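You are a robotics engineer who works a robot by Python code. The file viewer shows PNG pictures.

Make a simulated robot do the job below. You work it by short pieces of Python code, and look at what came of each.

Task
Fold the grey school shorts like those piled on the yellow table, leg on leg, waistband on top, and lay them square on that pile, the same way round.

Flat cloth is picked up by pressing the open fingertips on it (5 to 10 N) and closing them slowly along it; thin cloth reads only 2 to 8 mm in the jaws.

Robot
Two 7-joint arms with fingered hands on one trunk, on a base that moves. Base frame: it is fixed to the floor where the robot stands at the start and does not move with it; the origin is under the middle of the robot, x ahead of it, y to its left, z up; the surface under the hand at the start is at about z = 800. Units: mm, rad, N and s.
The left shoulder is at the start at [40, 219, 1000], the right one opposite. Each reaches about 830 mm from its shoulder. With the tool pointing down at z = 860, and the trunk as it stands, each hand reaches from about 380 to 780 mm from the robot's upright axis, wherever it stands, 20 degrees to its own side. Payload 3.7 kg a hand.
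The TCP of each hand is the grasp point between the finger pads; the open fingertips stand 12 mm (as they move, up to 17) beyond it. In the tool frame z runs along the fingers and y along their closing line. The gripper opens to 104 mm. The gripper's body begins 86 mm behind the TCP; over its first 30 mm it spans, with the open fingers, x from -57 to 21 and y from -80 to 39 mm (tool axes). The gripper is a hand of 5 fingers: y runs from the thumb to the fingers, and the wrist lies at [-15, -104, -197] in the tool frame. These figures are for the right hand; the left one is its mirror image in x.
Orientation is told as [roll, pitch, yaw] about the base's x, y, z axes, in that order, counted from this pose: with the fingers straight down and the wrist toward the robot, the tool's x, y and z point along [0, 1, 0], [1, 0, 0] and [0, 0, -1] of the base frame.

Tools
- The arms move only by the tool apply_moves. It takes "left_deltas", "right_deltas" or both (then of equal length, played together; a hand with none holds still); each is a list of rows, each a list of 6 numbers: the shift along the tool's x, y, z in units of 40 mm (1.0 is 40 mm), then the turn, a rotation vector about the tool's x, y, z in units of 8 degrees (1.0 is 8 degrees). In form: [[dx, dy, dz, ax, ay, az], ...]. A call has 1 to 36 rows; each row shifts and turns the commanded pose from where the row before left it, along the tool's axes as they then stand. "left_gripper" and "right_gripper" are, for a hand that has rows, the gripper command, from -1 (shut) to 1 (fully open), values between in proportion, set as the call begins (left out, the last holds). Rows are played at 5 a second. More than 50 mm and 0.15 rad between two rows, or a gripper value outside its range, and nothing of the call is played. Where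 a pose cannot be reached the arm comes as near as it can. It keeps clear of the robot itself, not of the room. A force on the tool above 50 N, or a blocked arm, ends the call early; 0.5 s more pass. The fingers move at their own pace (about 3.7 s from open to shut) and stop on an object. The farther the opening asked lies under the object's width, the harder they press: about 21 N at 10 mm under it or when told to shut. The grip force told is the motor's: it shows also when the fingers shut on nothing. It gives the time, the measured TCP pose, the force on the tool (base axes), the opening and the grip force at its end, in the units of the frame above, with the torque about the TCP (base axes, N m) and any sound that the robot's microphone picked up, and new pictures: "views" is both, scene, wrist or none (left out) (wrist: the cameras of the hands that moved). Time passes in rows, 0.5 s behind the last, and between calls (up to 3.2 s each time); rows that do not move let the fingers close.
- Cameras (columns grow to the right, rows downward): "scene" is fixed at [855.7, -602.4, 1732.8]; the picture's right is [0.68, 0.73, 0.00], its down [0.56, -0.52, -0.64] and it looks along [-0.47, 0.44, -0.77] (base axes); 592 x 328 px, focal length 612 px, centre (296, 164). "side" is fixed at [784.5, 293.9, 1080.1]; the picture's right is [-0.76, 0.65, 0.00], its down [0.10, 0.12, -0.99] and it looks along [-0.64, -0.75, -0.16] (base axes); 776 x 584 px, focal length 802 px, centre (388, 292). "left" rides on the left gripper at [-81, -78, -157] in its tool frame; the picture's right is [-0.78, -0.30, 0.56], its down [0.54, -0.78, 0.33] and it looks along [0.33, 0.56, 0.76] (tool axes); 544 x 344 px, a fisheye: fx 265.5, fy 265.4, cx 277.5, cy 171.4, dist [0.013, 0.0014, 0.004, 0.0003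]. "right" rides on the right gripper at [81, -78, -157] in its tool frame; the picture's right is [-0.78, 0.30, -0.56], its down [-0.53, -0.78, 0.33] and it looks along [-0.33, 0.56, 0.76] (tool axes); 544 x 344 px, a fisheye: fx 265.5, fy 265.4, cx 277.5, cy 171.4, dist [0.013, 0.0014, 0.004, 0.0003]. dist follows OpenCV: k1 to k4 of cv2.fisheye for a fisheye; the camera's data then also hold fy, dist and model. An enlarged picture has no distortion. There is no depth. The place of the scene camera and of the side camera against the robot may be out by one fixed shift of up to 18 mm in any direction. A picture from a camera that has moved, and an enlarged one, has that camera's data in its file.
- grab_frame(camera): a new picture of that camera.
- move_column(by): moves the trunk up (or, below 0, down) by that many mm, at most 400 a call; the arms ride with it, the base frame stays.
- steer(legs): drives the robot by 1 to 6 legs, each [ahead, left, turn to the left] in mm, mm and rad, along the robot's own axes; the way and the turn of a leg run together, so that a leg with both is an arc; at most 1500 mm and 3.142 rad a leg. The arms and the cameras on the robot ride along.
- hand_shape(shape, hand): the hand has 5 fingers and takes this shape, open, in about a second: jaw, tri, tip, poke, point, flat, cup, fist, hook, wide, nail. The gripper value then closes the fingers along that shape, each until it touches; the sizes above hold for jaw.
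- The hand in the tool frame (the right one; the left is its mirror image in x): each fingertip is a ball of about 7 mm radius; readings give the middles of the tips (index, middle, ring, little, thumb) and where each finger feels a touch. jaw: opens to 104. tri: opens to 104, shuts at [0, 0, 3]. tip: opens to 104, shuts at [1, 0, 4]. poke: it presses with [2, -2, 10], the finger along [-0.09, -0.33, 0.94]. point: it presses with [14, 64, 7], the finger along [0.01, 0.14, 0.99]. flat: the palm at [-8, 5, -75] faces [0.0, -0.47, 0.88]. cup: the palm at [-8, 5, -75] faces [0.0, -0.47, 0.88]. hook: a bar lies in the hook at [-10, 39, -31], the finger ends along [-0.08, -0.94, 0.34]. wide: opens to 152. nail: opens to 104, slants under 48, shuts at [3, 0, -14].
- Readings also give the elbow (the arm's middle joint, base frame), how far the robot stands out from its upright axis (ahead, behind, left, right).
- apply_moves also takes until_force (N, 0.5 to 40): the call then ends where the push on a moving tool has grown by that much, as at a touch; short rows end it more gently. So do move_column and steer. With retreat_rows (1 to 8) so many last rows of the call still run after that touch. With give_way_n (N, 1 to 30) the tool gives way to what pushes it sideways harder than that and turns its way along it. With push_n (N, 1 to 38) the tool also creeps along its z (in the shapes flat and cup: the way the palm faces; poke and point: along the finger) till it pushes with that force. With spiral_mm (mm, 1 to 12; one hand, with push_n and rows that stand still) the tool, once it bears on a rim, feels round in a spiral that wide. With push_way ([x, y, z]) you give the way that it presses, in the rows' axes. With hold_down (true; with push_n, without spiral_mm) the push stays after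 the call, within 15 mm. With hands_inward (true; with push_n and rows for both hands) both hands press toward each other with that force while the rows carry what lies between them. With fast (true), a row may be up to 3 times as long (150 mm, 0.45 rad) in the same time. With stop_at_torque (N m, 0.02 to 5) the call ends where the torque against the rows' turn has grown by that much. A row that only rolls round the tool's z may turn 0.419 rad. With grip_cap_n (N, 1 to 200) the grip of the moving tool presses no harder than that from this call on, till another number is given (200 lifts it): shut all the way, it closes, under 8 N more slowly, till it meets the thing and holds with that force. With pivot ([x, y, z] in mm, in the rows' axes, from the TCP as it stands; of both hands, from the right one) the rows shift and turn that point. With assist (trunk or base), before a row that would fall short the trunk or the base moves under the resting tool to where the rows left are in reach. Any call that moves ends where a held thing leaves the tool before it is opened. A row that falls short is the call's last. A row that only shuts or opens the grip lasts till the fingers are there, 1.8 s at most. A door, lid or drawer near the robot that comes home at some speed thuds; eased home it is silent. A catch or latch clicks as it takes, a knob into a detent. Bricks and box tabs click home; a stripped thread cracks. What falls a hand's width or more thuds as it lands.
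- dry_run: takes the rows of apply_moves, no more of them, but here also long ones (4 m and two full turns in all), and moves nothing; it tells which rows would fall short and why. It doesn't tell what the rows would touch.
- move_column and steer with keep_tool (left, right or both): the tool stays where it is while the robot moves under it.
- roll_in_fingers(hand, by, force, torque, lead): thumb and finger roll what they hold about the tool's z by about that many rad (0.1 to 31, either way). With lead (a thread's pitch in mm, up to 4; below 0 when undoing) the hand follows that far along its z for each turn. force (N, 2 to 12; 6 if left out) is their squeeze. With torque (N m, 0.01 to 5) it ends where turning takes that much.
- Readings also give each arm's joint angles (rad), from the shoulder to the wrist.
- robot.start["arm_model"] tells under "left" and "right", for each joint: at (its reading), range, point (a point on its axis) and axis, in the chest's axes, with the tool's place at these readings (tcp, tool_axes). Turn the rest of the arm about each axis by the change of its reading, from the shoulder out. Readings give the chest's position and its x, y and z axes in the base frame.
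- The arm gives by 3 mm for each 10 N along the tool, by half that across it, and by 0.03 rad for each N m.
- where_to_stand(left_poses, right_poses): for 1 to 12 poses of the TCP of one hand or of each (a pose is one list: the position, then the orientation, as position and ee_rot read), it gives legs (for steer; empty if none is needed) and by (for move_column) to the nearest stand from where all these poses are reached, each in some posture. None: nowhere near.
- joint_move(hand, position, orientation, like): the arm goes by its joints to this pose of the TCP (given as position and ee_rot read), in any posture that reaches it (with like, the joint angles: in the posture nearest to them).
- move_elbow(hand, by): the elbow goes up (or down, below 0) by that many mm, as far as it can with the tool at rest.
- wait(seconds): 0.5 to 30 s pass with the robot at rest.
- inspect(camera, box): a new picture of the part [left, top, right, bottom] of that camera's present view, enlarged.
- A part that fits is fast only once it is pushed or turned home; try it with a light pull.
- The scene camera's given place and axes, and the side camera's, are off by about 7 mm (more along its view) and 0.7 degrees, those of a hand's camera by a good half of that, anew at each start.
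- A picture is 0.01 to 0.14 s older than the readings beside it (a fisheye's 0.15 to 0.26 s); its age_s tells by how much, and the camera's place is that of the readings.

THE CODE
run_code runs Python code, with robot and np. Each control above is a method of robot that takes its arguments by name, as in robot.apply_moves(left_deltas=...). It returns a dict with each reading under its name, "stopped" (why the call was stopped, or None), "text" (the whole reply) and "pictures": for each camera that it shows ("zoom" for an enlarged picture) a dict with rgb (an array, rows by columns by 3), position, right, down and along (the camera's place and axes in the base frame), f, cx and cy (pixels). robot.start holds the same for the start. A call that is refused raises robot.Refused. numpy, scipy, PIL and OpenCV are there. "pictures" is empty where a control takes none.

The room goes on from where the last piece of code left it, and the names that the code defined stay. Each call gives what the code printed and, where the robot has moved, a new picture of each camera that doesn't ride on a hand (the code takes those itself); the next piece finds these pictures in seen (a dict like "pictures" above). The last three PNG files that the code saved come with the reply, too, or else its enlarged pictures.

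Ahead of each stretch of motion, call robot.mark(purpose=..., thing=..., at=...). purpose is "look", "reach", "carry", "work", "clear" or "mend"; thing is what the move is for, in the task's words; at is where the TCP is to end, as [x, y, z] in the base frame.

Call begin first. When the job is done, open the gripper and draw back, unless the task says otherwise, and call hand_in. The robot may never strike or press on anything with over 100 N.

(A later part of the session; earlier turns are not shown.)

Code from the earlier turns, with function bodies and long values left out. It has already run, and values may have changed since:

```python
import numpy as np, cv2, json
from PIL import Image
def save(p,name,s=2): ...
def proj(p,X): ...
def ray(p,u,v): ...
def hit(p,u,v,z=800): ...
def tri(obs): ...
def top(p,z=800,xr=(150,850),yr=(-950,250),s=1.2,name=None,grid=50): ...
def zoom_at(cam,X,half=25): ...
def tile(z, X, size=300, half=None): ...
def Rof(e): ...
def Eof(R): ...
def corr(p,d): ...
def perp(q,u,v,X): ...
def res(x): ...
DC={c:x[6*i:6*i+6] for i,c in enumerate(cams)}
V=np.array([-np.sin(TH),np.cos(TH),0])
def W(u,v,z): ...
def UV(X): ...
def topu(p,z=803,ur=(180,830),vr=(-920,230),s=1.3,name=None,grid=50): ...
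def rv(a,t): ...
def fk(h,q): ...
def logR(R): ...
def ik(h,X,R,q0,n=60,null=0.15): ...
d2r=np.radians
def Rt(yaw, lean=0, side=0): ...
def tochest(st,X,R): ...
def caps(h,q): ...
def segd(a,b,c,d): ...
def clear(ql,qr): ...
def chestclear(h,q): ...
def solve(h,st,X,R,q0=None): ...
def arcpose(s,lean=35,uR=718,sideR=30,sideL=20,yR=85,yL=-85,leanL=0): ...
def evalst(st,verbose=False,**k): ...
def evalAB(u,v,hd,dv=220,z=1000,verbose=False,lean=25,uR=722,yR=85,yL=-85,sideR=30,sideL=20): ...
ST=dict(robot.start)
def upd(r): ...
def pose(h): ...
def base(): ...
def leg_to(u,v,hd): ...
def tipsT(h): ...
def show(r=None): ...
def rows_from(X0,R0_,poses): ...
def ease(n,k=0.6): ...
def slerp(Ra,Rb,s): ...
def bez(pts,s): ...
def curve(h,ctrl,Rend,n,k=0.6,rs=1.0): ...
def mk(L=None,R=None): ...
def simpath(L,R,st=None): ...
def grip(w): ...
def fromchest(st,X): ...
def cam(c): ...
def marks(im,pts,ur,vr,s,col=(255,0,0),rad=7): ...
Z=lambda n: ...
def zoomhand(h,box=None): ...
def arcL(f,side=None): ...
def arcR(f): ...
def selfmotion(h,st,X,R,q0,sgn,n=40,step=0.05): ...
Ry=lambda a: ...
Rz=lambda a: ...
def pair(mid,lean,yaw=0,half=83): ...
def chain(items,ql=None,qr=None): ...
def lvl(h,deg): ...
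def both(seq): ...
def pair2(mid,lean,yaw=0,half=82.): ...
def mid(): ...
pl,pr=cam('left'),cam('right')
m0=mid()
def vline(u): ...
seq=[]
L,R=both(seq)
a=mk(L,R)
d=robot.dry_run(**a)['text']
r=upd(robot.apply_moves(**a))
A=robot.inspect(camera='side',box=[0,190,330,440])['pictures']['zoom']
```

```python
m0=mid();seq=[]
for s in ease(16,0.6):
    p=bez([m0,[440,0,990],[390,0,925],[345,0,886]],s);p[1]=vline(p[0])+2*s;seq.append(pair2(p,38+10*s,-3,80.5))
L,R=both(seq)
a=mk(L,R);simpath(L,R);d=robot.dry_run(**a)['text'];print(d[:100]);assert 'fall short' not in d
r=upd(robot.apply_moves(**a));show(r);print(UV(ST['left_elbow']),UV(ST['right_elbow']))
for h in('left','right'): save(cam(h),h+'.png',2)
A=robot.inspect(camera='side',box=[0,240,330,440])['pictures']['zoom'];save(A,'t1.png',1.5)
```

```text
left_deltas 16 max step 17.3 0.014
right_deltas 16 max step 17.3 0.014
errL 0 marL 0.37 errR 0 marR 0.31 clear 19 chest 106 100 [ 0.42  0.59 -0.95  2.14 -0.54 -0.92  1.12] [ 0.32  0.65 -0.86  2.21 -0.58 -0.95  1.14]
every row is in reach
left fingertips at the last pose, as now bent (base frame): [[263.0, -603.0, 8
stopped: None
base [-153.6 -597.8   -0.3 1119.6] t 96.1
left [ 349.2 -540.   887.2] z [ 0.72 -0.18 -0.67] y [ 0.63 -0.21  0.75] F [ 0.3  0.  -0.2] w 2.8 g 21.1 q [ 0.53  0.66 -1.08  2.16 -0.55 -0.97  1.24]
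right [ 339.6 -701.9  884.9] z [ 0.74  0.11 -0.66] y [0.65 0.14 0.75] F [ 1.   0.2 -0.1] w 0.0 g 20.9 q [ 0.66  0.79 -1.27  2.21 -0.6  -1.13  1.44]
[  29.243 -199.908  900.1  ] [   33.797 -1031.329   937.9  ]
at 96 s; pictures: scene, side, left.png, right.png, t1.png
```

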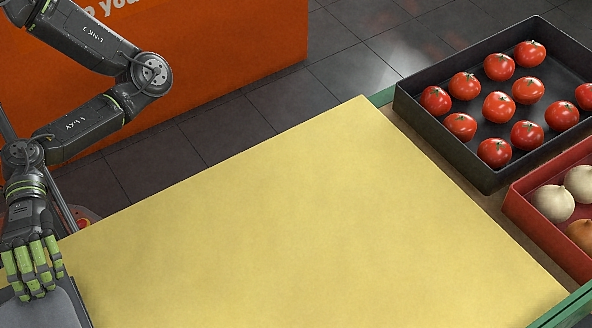

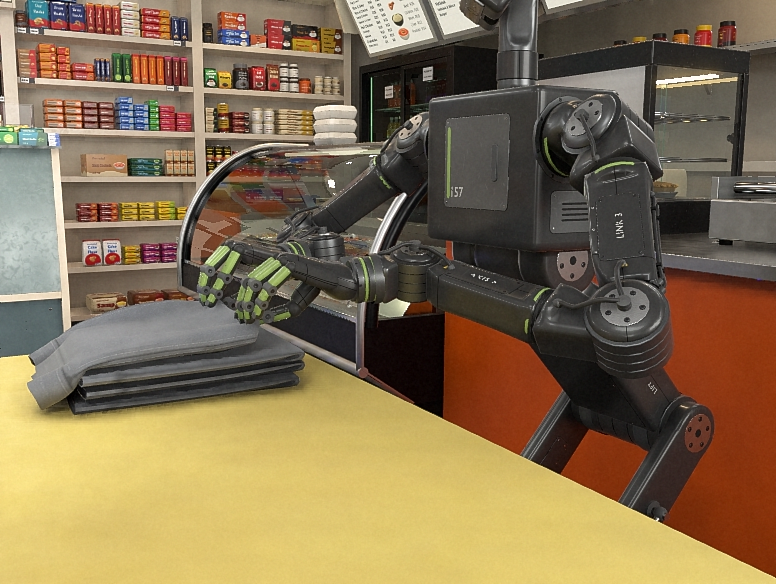

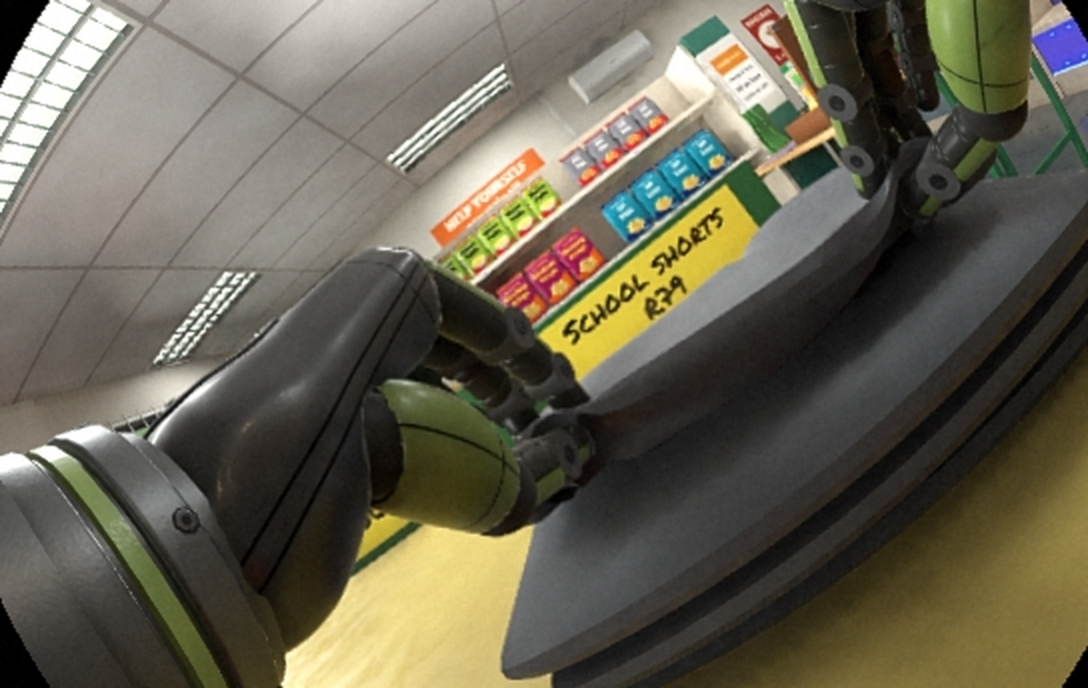

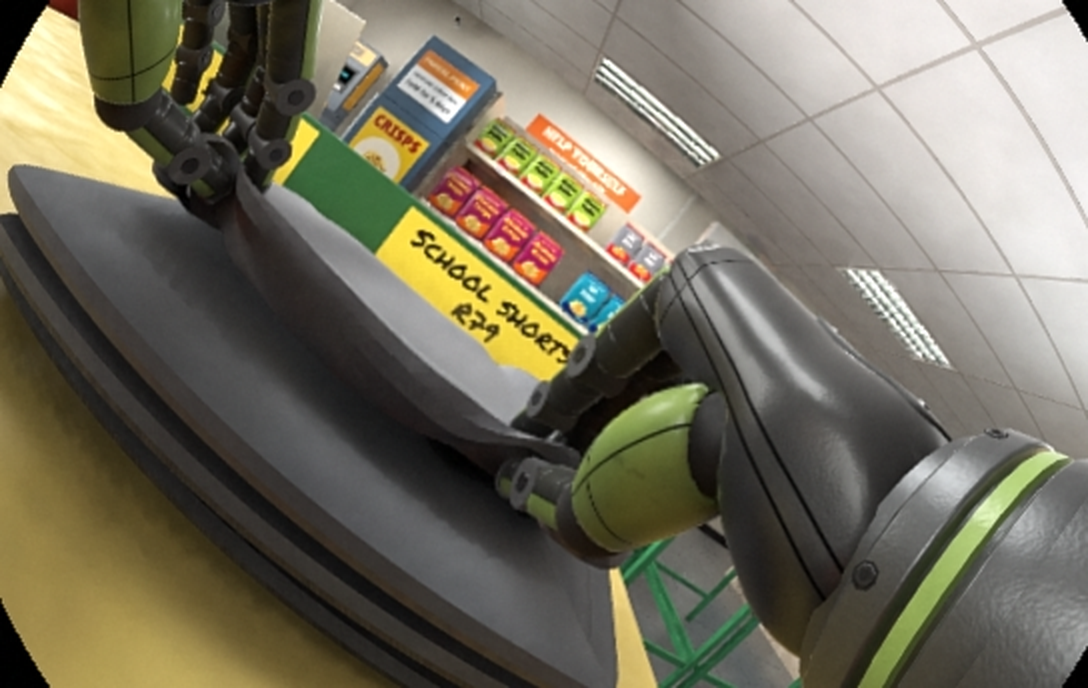

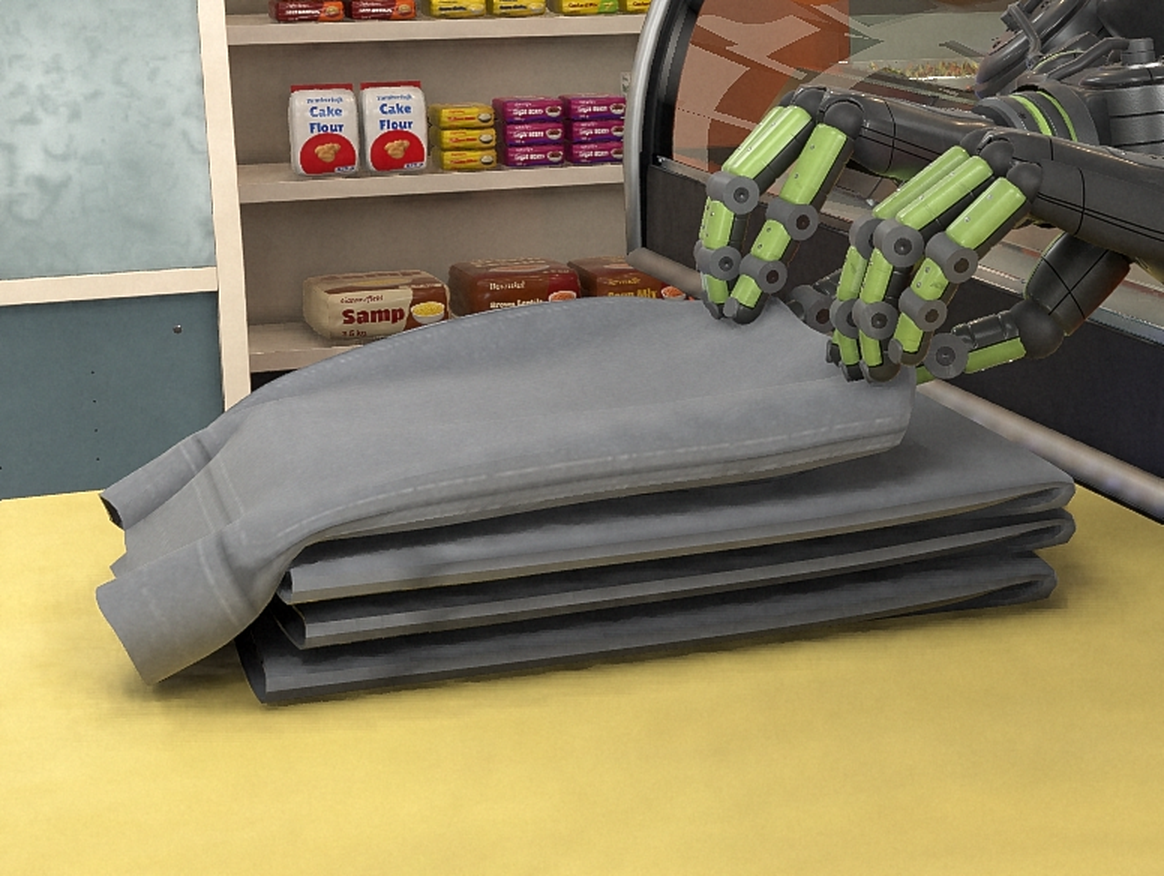

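```python
pl,pr=cam('left'),cam('right');As=corr(A,DC['side'])
Cs=corr(robot.inspect(camera='scene',box=[0,240,150,328])['pictures']['zoom'],DC['scene']);save(Cs,'t1.png',2)
ur,vr=(230,450),(-800,-440)
Image.fromarray(np.hstack([topu(p,846,ur,vr,2.2,grid=20) for p in(pl,pr)])).save('t2.png')
def atv(p,u,v,vv):
    d=ray(p,u,v);return UV(p['position']+d*(vv-UV(p['position'])[1])/(d@V)).round(0)
for n,uv in[('tube near end',(910,420)),('pile near-left',(1074,490)),('pile far-left',(283,602)),('waist left low',(155,682)),('waist left top',(97,593))]:
    print(n,[atv(As,uv[0]/1.5,uv[1]/1.5,vv) for vv in(-485,-500)])
print(tipsT('left').round(0),tipsT('right').round(0))
M=As['rgb'].astype(np.uint8).copy()
for h in('left','right'):
    for t in tipsT(h):
        u,v=proj(As,W(*t));cv2.circle(M,(int(u),int(v)),13,(255,0,0),1)
Image.fromarray(M[100:400,400:]).resize((1128,900)).save('t3.png')
```

```text
tube near end [array([ 355., -485.,  873.]), array([ 349., -500.,  870.])]
pile near-left [array([ 293., -485.,  841.]), array([ 286., -500.,  837.])]
pile far-left [array([ 562., -485.,  837.]), array([ 559., -500.,  833.])]
waist left low [array([ 600., -485.,  818.]), array([ 598., -500.,  813.])]
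waist left top [array([ 614., -485.,  847.]), array([ 612., -500.,  843.])]
[[ 358. -551.  892.]
 [ 359. -532.  890.]
 [ 359. -515.  893.]
 [ 355. -497.  900.]
 [ 346. -544.  884.]] [[ 343. -695.  884.]
 [ 345. -713.  884.]
 [ 342. -728.  885.]
 [ 339. -744.  896.]
 [ 331. -702.  871.]]
at 96 s; pictures: t1.png, t2.png, t3.png
```

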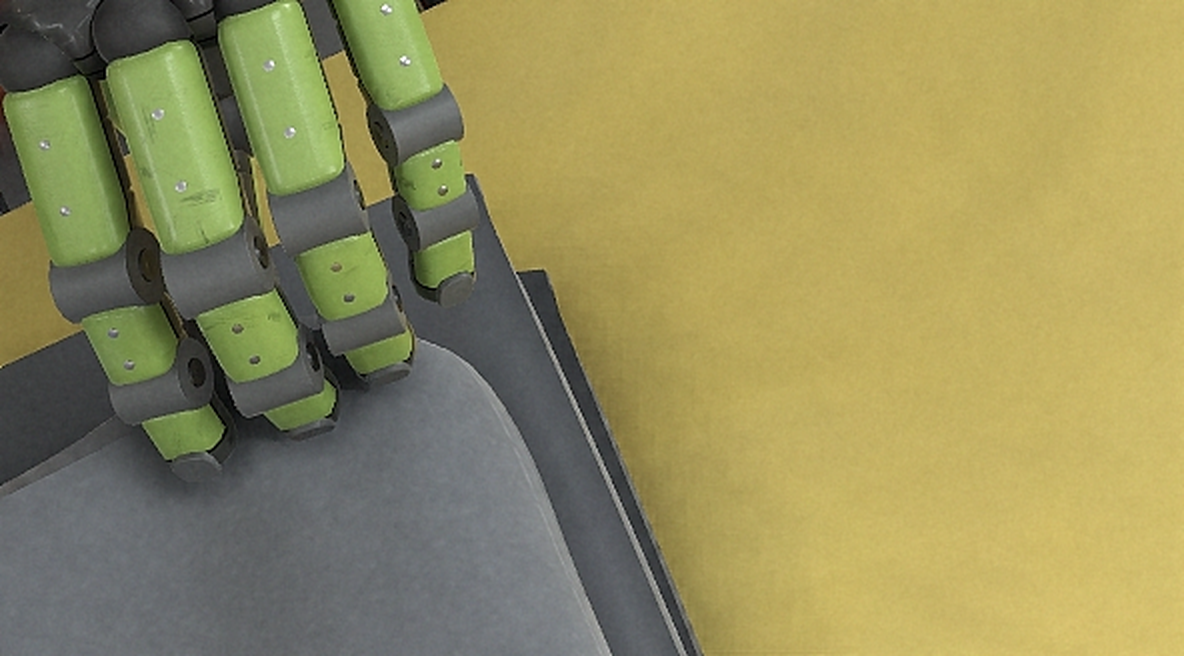

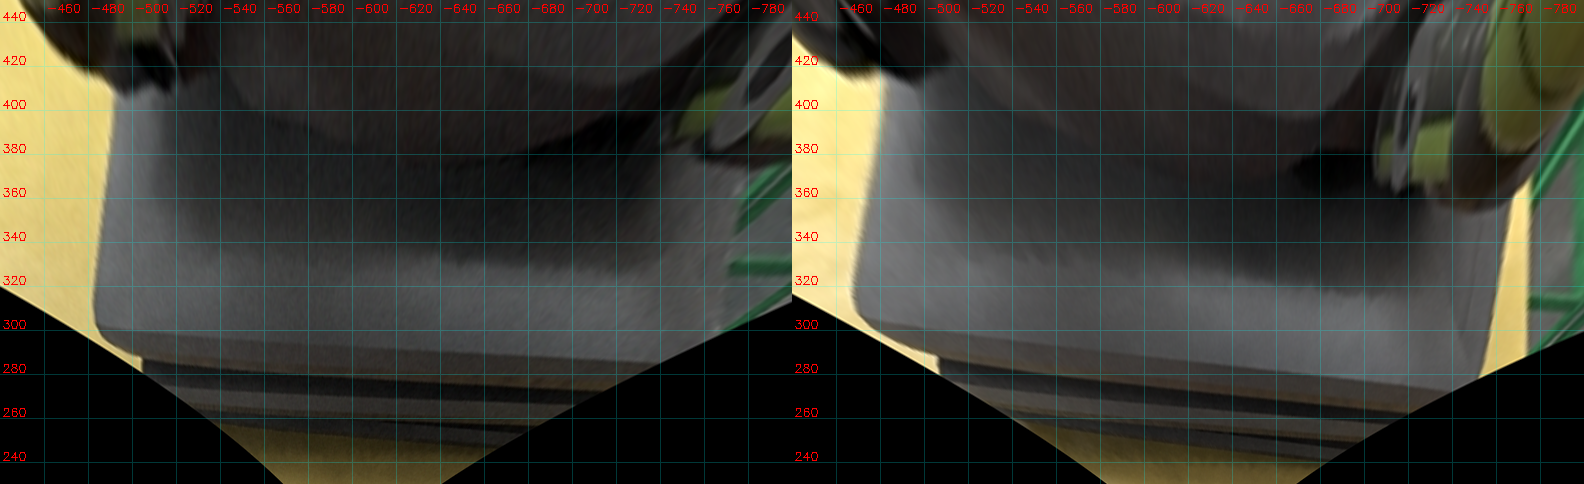

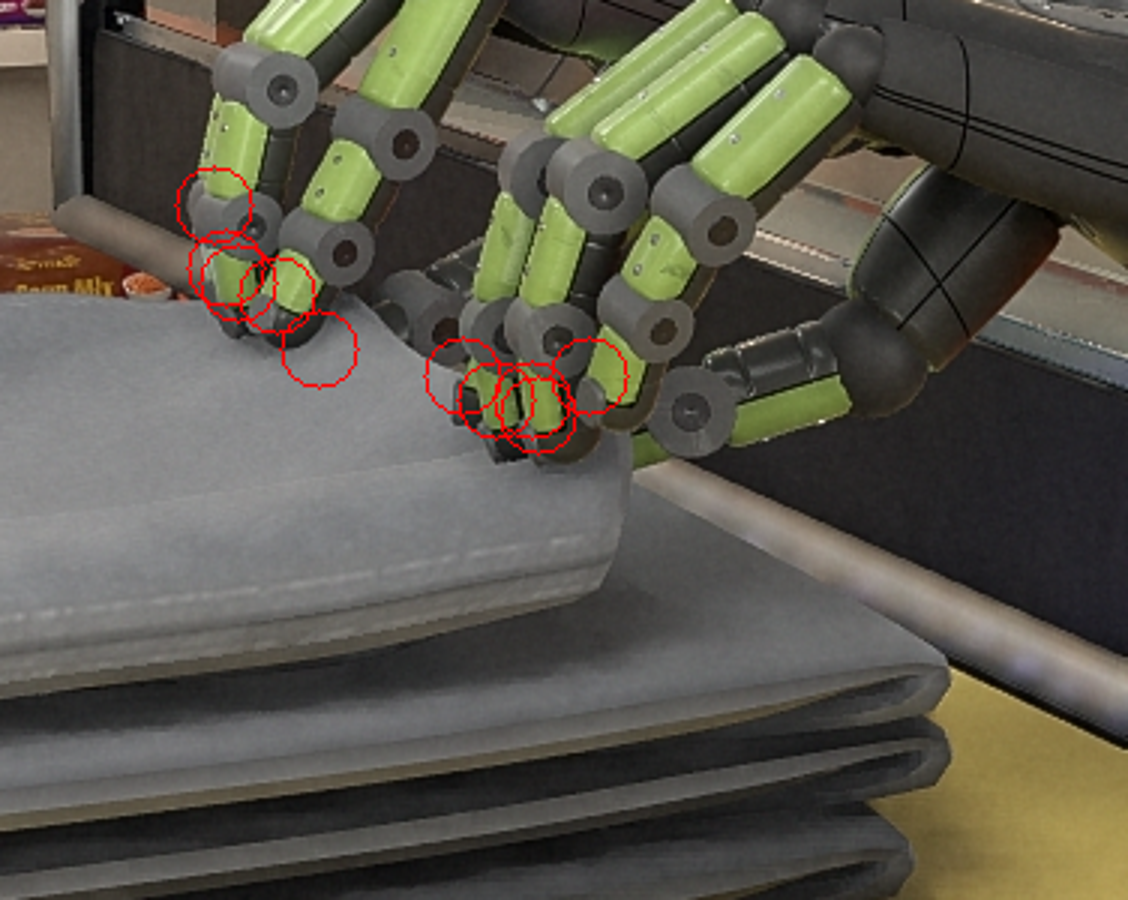

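```python
print('waist right corner',[atv(As,100/1.5,492/1.5,vv) for vv in(-660,-690)])
m0=mid();print(m0)
L,R=both([pair2(bez([m0,m0+[-25,10,-4],m0+[-53,12,-12]],s),48+3*s,-3,80.5) for s in ease(10,0.7)])
a=mk(L,R);simpath(L,R);d=robot.dry_run(**a)['text'];print(d);assert 'fall short' not in d
robot.mark(purpose='carry',thing='grey school shorts, square on the pile',at=list(W(*L[-1][0])))
r=upd(robot.apply_moves(**a));show(r)
A=robot.inspect(camera='side',box=[0,250,350,440])['pictures']['zoom'];save(A,'t1.png',1.6)
Cs=corr(robot.inspect(camera='scene',box=[0,240,150,328])['pictures']['zoom'],DC['scene']);save(Cs,'t2.png',2)
Image.fromarray(np.hstack([cam('left')['rgb'],cam('right')['rgb']]).astype(np.uint8)).resize((1632,516),Image.LANCZOS).save('t3.png')
```

```text
waist right corner [array([ 590., -660.,  839.]), array([ 586., -690.,  832.])]
[ 344.39 -620.94  886.05]
left_deltas 10 max step 7.5 0.009
right_deltas 10 max step 7.5 0.007
errL 0 marL 0.25 errR 0 marR 0.22 clear 19 chest 64 49 [ 0.2   0.64 -0.92  2.26 -0.77 -0.89  1.18] [ 0.12  0.62 -0.87  2.29 -0.84 -0.94  1.18]
every row is in reach
left fingertips at the last pose, as now bent (base frame): [[212.0, -583.0, 880.0], [217.0, -563.0, 878.0], [218.0, -546.0, 881.0], [217.0, -528.0, 887.0], [203.0, -573.0, 870.0]]
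right fingertips at the last pose, as now bent (base frame): [[175.0, -721.0, 872.0], [174.0, -738.0, 872.0], [168.0, -754.0, 872.0], [163.0, -769.0, 884.0], [162.0, -726.0, 858.0]]
stopped: None
base [-153.6 -597.8   -0.3 1119.8] t 98.9
left [ 296.2 -528.7  874.6] z [ 0.76 -0.19 -0.62] y [ 0.59 -0.2   0.79] F [0.1 0.1 0.2] w 2.8 g 21.3 q [ 0.34  0.72 -1.08  2.26 -0.81 -0.98  1.33]
right [ 286.7 -689.7  873.6] z [ 0.78  0.1  -0.62] y [0.61 0.15 0.78] F [0.8 0.  0.4] w 0.0 g 20.6 q [ 0.54  0.78 -1.35  2.29 -0.84 -1.24  1.46]
at 99 s; pictures: scene, side, t1.png, t2.png, t3.png
```

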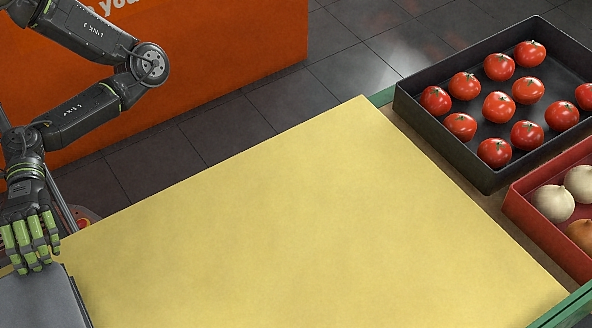

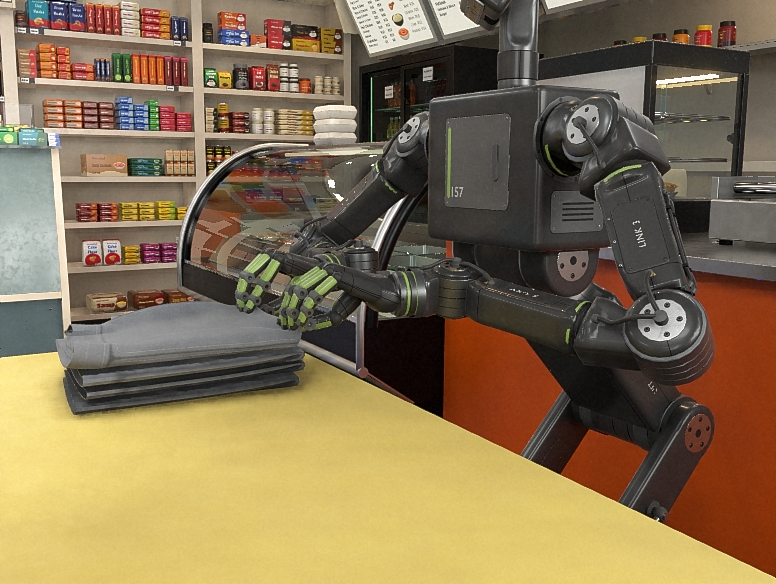

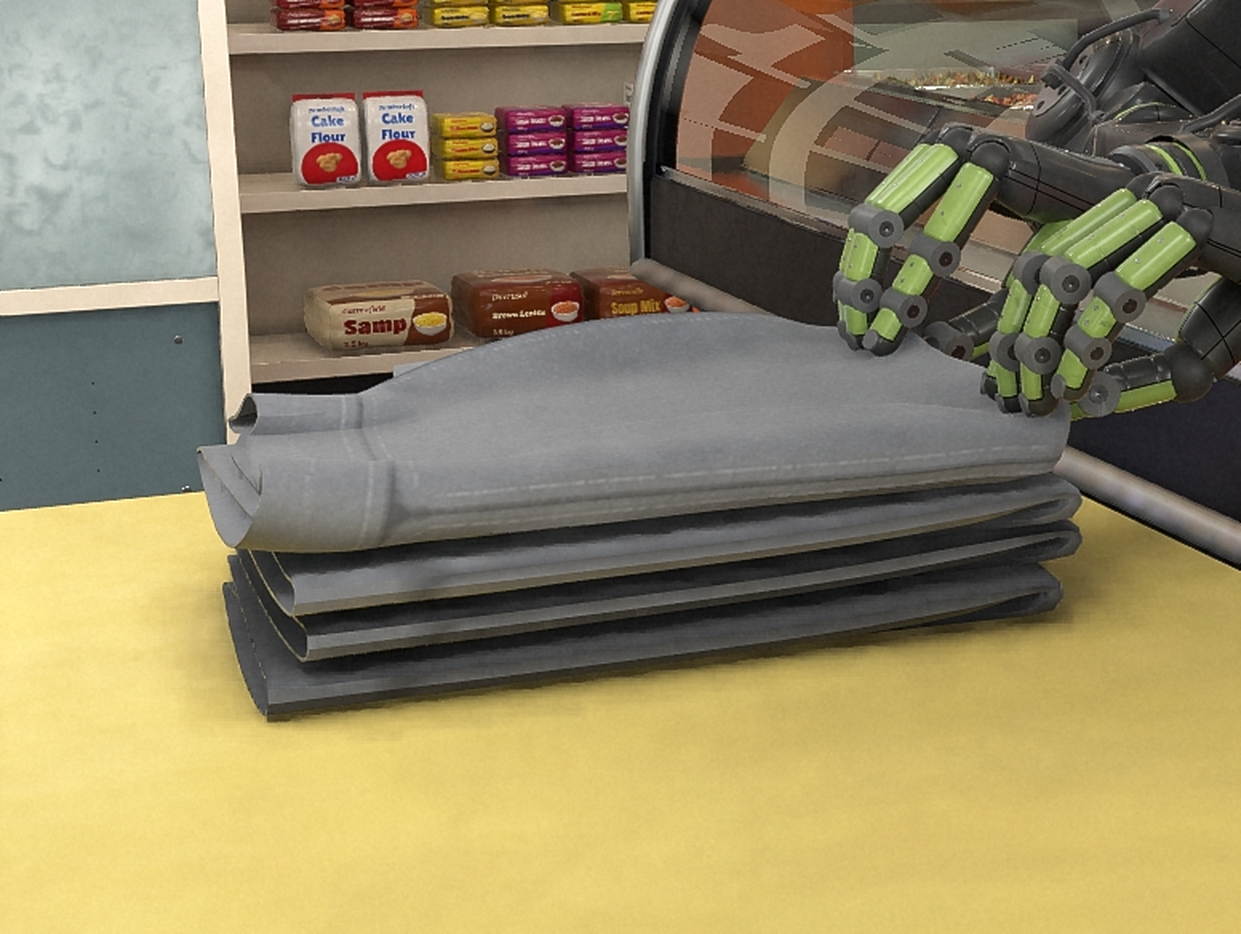

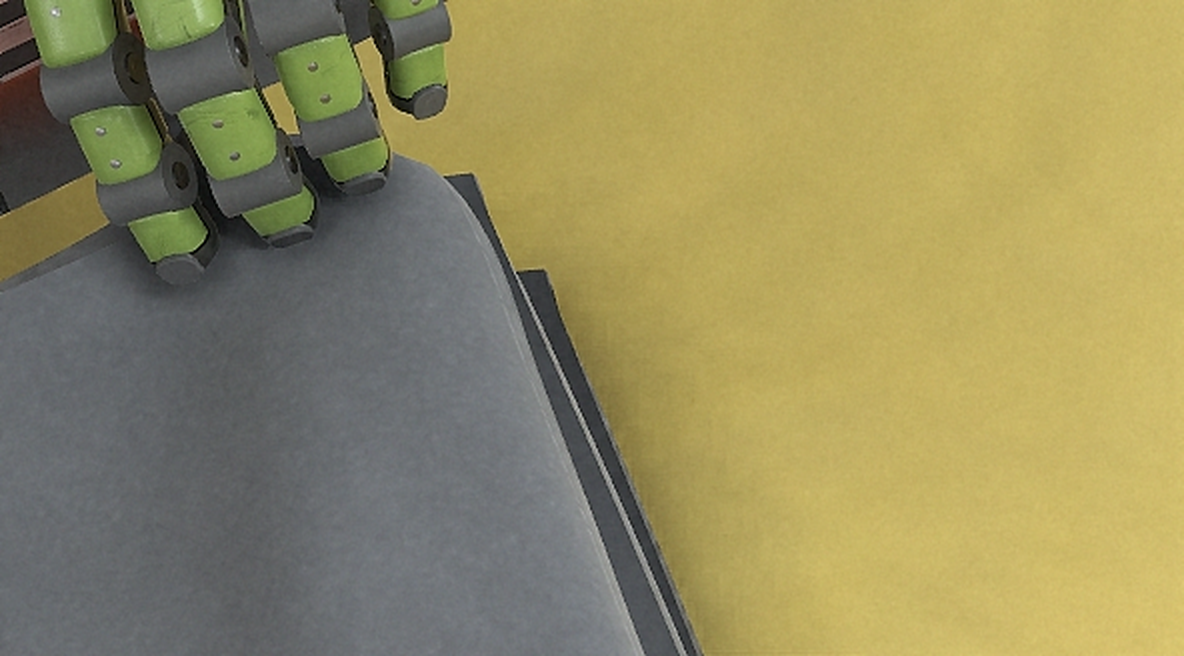

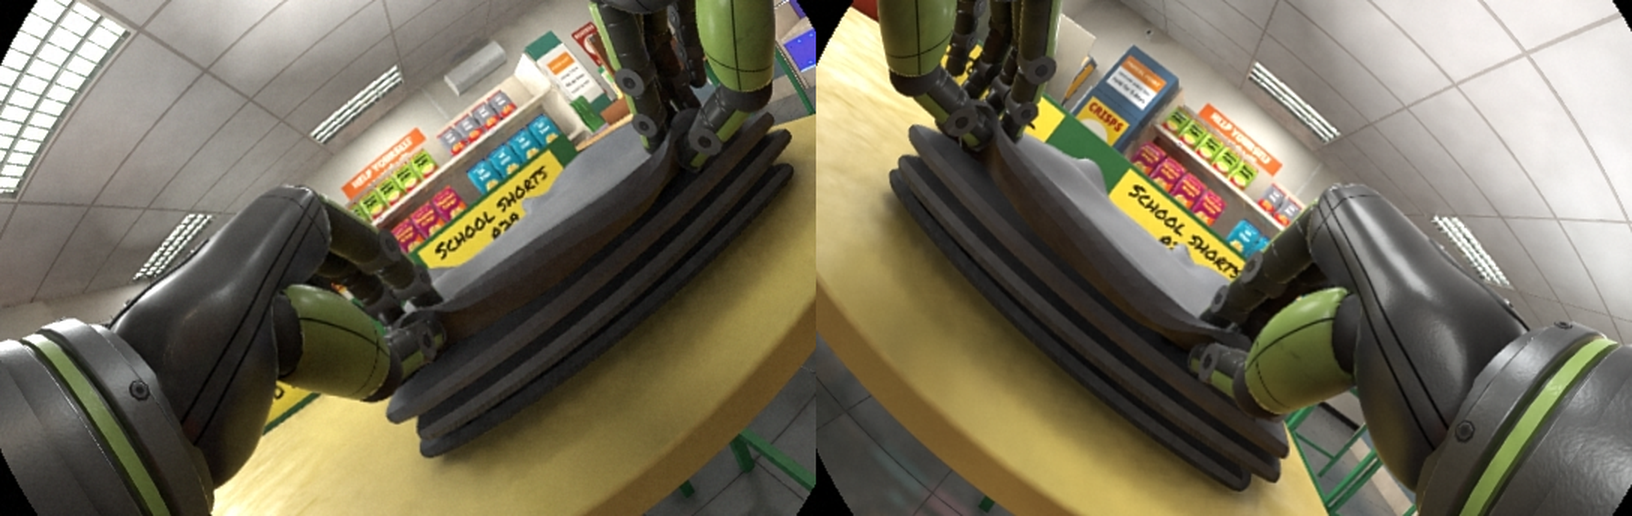

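```python
m0=mid()
seq=[pair2(m0+np.array([-22*s**1.5,0,2*s]),51,-3,80.5+2*s) for s in ease(8,0.3)]
L,R=both(seq);a=mk(L,R);simpath(L,R);d=robot.dry_run(**a)['text'];print(d[:100]);assert 'fall short' not in d
robot.mark(purpose='clear',thing='grey school shorts',at=list(W(185,-527,877)))
r=upd(robot.apply_moves(**a,left_gripper=grip(50),right_gripper=grip(50)));show(r);print(tipsT('left').round(0),tipsT('right').round(0))
A=robot.inspect(camera='side',box=[0,250,350,440])['pictures']['zoom'];save(A,'t1.png',1.6)
Image.fromarray(np.hstack([cam('left')['rgb'],cam('right')['rgb']]).astype(np.uint8)).resize((1632,516),Image.LANCZOS).save('t3.png')
```

```text
left_deltas 8 max step 3.8 0.009
right_deltas 8 max step 3.8 0.003
errL 0 marL 0.19 errR 0 marR 0.16 clear 20 chest 45 31 [ 0.15  0.66 -0.93  2.32 -0.82 -0.91  1.18] [ 0.06  0.64 -0.89  2.35 -0.89 -0.96  1.18]
every row is in reach
left fingertips at the last pose, as now bent (base frame): [[190.0, -577.0, 8
stopped: None
base [-153.6 -597.8   -0.3 1119.4] t 101.7
left [ 273.8 -526.5  877.4] z [ 0.76 -0.18 -0.62] y [ 0.59 -0.2   0.78] F [-0.5  0.2  0. ] w 50.0 g 0.1 q [ 0.31  0.74 -1.11  2.33 -0.83 -1.03  1.32]
right [ 265.8 -692.2  874.4] z [ 0.78  0.1  -0.62] y [0.61 0.15 0.78] F [-0.1  0.5  0.1] w 50.4 g 0.0 q [ 0.51  0.79 -1.38  2.35 -0.88 -1.28  1.45]
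[[ 294. -540.  900.]
 [ 299. -523.  900.]
 [ 301. -507.  904.]
 [ 297. -491.  915.]
 [ 256. -520.  850.]] [[ 288. -681.  896.]
 [ 290. -698.  898.]
 [ 290. -714.  902.]
 [ 284. -731.  911.]
 [ 248. -696.  847.]]
at 102 s; pictures: scene, side, t1.png, t3.png
```

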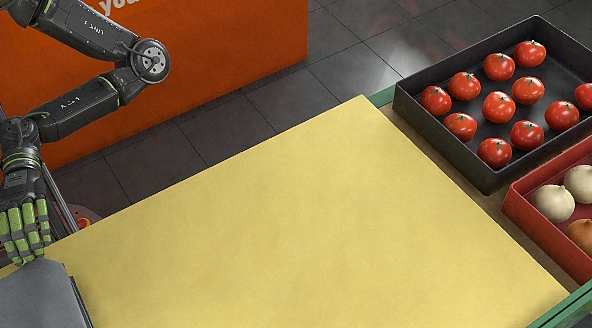

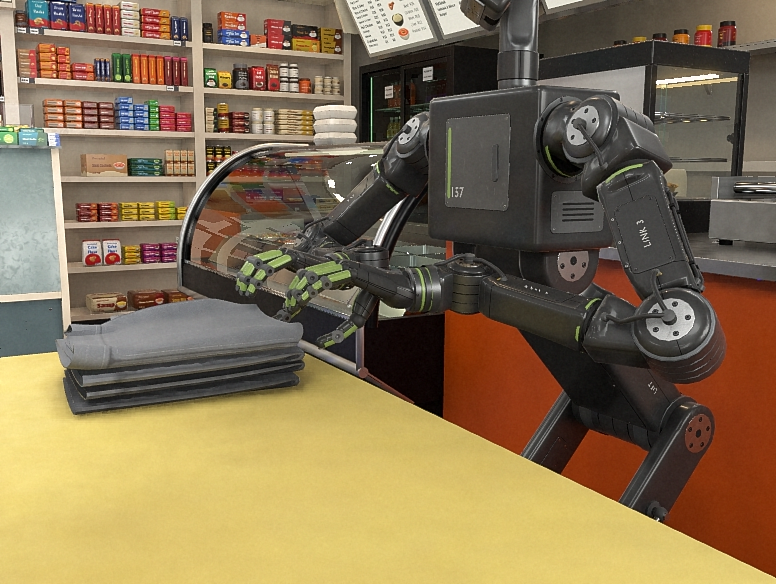

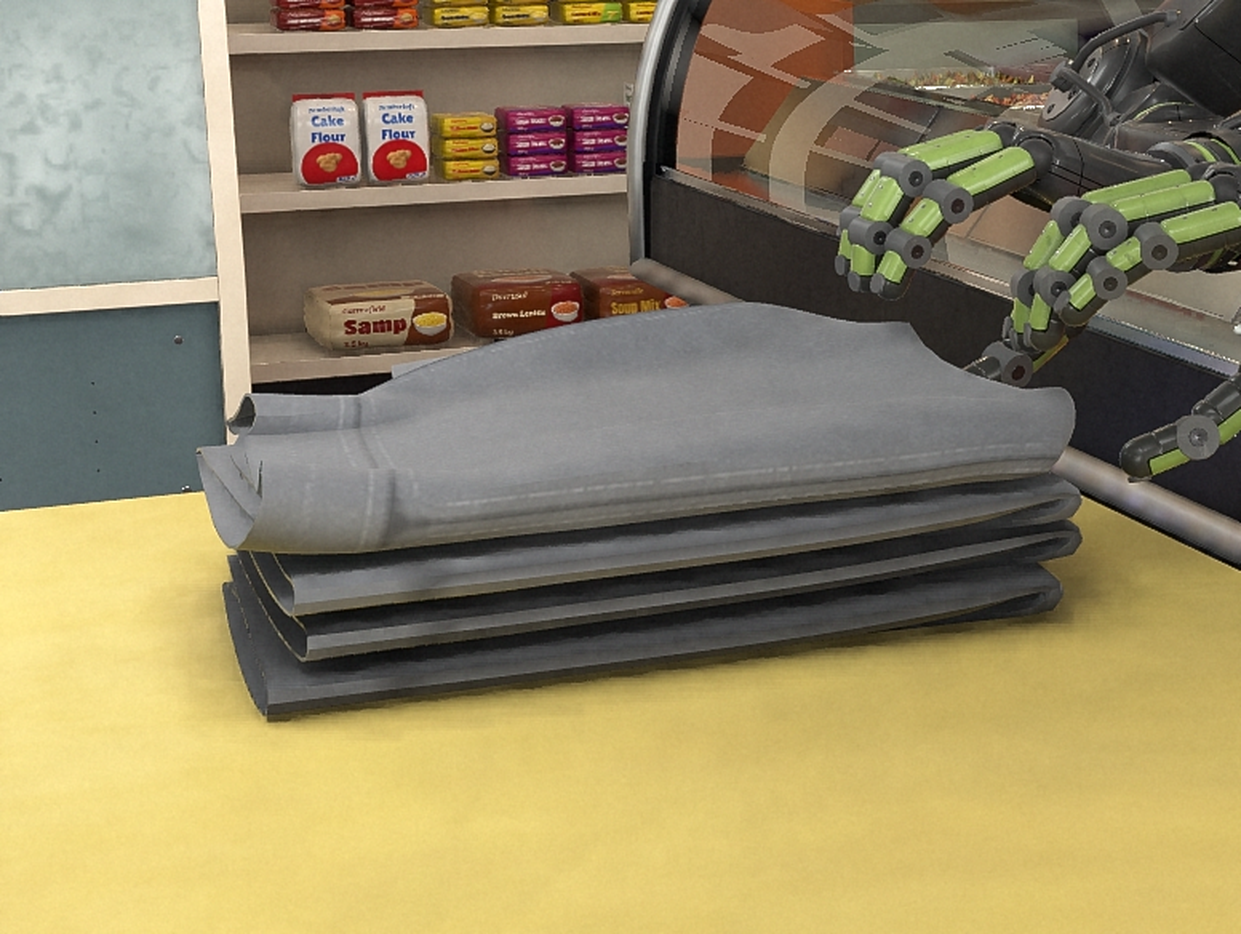

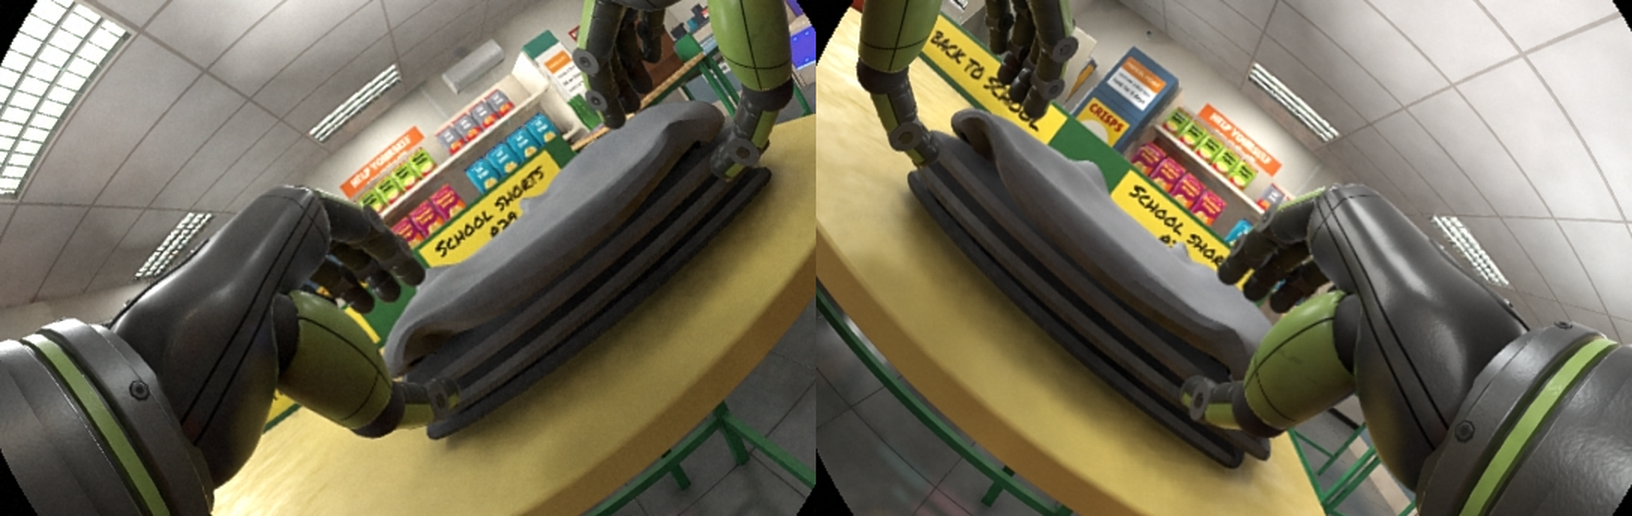

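```python
robot.mark(purpose='clear',thing='grey school shorts',at=list(W(300,-480,1060)))
r=upd(robot.steer(legs=[[-55,0,0]]));show(r)
L=curve('left',[[215,-520,960],[260,-490,1040],[320,-470,1060]],Rt(-10,8,-5),14,k=0.8);R=curve('right',[[208,-698,960],[255,-735,1040],[315,-755,1060]],Rt(10,8,5),14,k=0.8)
simpath(L,R);a=mk(L,R);d=robot.dry_run(**a)['text'];print(d[:400])
if 'fall short' not in d:
    r=upd(robot.apply_moves(**a,left_gripper=1,right_gripper=1));show(r)
    pl,pr=cam('left'),cam('right');save(pl,'left.png',2);save(pr,'right.png',2)
    ur,vr=(220,640),(-850,-420)
    Image.fromarray(np.hstack([topu(p,860,ur,vr,1.8) for p in(pl,pr)])).save('t2.png')
```

```text
stopped: None
base [-209.8 -596.6   -0.1 1119.4] t 103.3
left [ 218.1 -526.4  877.1] z [ 0.76 -0.18 -0.62] y [ 0.59 -0.2   0.78] F [-0.8  0.1  0. ] w 50.0 g 0.1 q [ 0.31  0.74 -1.11  2.33 -0.83 -1.03  1.31]
right [ 209.9 -691.2  874.8] z [ 0.77  0.1  -0.63] y [0.61 0.14 0.78] F [-0.1  0.2  0. ] w 50.4 g 0.1 q [ 0.52  0.79 -1.38  2.35 -0.87 -1.28  1.45]
errL 7 marL 0.02 errR 41 marR 0.02 clear 24 chest 49 41 [ 1.74  0.78 -1.38  1.91  1.15 -1.33  1.03] [ 1.7   0.88 -1.34  1.94  1.17 -1.31  0.95]
left_deltas 14 max step 23.6 0.075
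right_deltas 14 max step 24.3 0.074
right hand would fall short: row 4, 5, 6, 7, 8 (row 4: joint 4 at its end (1 is at the shoulder); short by 5.0 mm and 0.017 rad; another posture of the arm reaches the last pose; with assist the robot looks for a place from which the rows are in reach)
left fingertips at the last pose, as now bent (base frame): [[268.0, -532.0, 1061.0], [274.0, -516.0, 1060.0], [280.0, -501.0, 1062.0], [285.0, -48
at 103 s; pictures: scene, side
```

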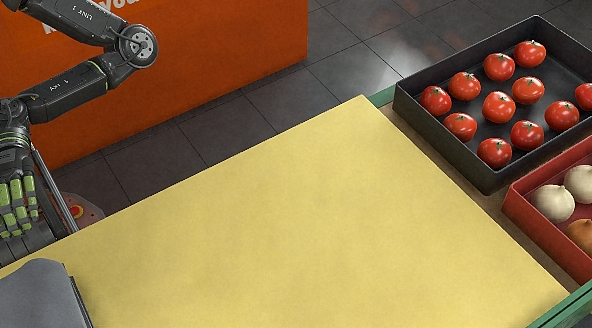

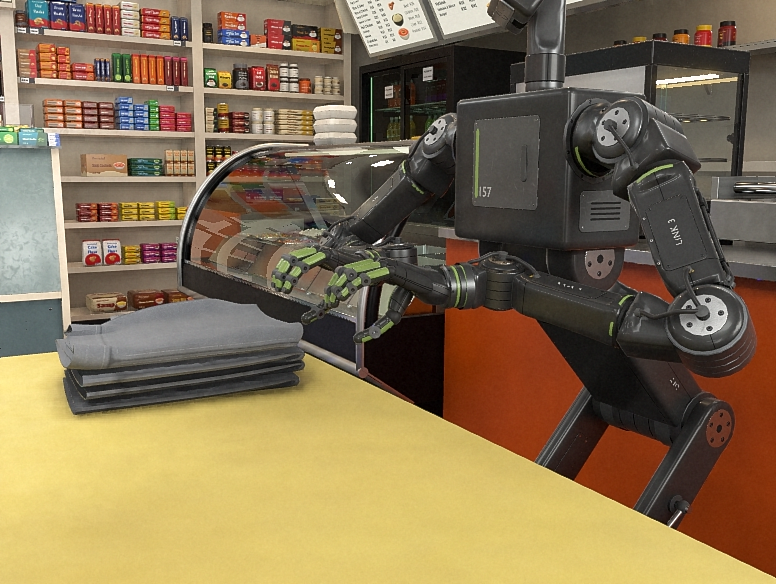

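```python
L=curve('left',[[275,-522,925],[300,-490,1000],[330,-470,1060]],Rt(-10,8,-5),14,k=0.8);R=curve('right',[[272,-695,925],[300,-730,1000],[325,-755,1060]],Rt(10,8,5),14,k=0.8)
print([(X+Rr@[0,-50,3]).round(0)[[0,2]].tolist() for X,Rr in R],[(X+Rr@[0,35,3]).round(0)[[0,2]].tolist() for X,Rr in R[:6]])
simpath(L,R);a=mk(L,R);d=robot.dry_run(**a)['text'];print(d[:300])
if 'fall short' not in d:
    r=upd(robot.apply_moves(**a,left_gripper=1,right_gripper=1));show(r)
    pl,pr=cam('left'),cam('right');save(pl,'left.png',2);save(pr,'right.png',2)
    ur,vr=(220,640),(-850,-420)
    Image.fromarray(np.hstack([topu(p,860,ur,vr,1.8) for p in(pl,pr)])).save('t2.png')
```

```text
[[186.0, 839.0], [192.0, 847.0], [201.0, 859.0], [211.0, 875.0], [221.0, 893.0], [231.0, 914.0], [240.0, 936.0], [248.0, 959.0], [256.0, 981.0], [262.0, 1001.0], [267.0, 1019.0], [272.0, 1033.0], [275.0, 1044.0], [277.0, 1049.0]] [[239.0, 904.0], [248.0, 910.0], [260.0, 920.0], [273.0, 932.0], [287.0, 946.0], [300.0, 962.0]]
errL 0 marL 0.15 errR 0 marR 0.11 clear 23 chest 53 46 [ 1.72  0.76 -1.37  1.87  1.14 -1.32  1.  ] [ 1.69  0.86 -1.33  1.9   1.17 -1.31  0.93]
left_deltas 14 max step 22.8 0.075
right_deltas 14 max step 23.3 0.074
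every row is in reach
left fingertips at the last pose, as now bent (base frame): [[278.0, -534.0, 1061.0], [284.0, -518.0, 1060.0], [289.0, -503.0, 1062.0], [295.0, -487.0, 1074.0], [219.0, -507.0, 1052.0]]
right fingertips at the last pose, as now bent (base frame): [[229.0, -792.0, 1061.0], [229.
stopped: None
base [-209.7 -596.7   -0.1 1118.6] t 106.8
left [ 331.2 -470.4 1059.5] z [ 0.14 -0.08 -0.99] y [ 0.97 -0.17  0.15] F [-0.5  0.1 -0.2] w 98.4 g 0.0 q [ 1.26  0.56 -0.73  1.89  0.86 -1.71  0.75]
right [ 325.3 -755.2 1059.7] z [ 0.14  0.08 -0.99] y [0.98 0.16 0.15] F [-0.4  0.4  0.1] w 102.4 g 0.0 q [ 1.37  0.73 -0.9   1.91  1.01 -1.56  0.81]
at 107 s; pictures: scene, side, left.png, right.png, t2.png
```

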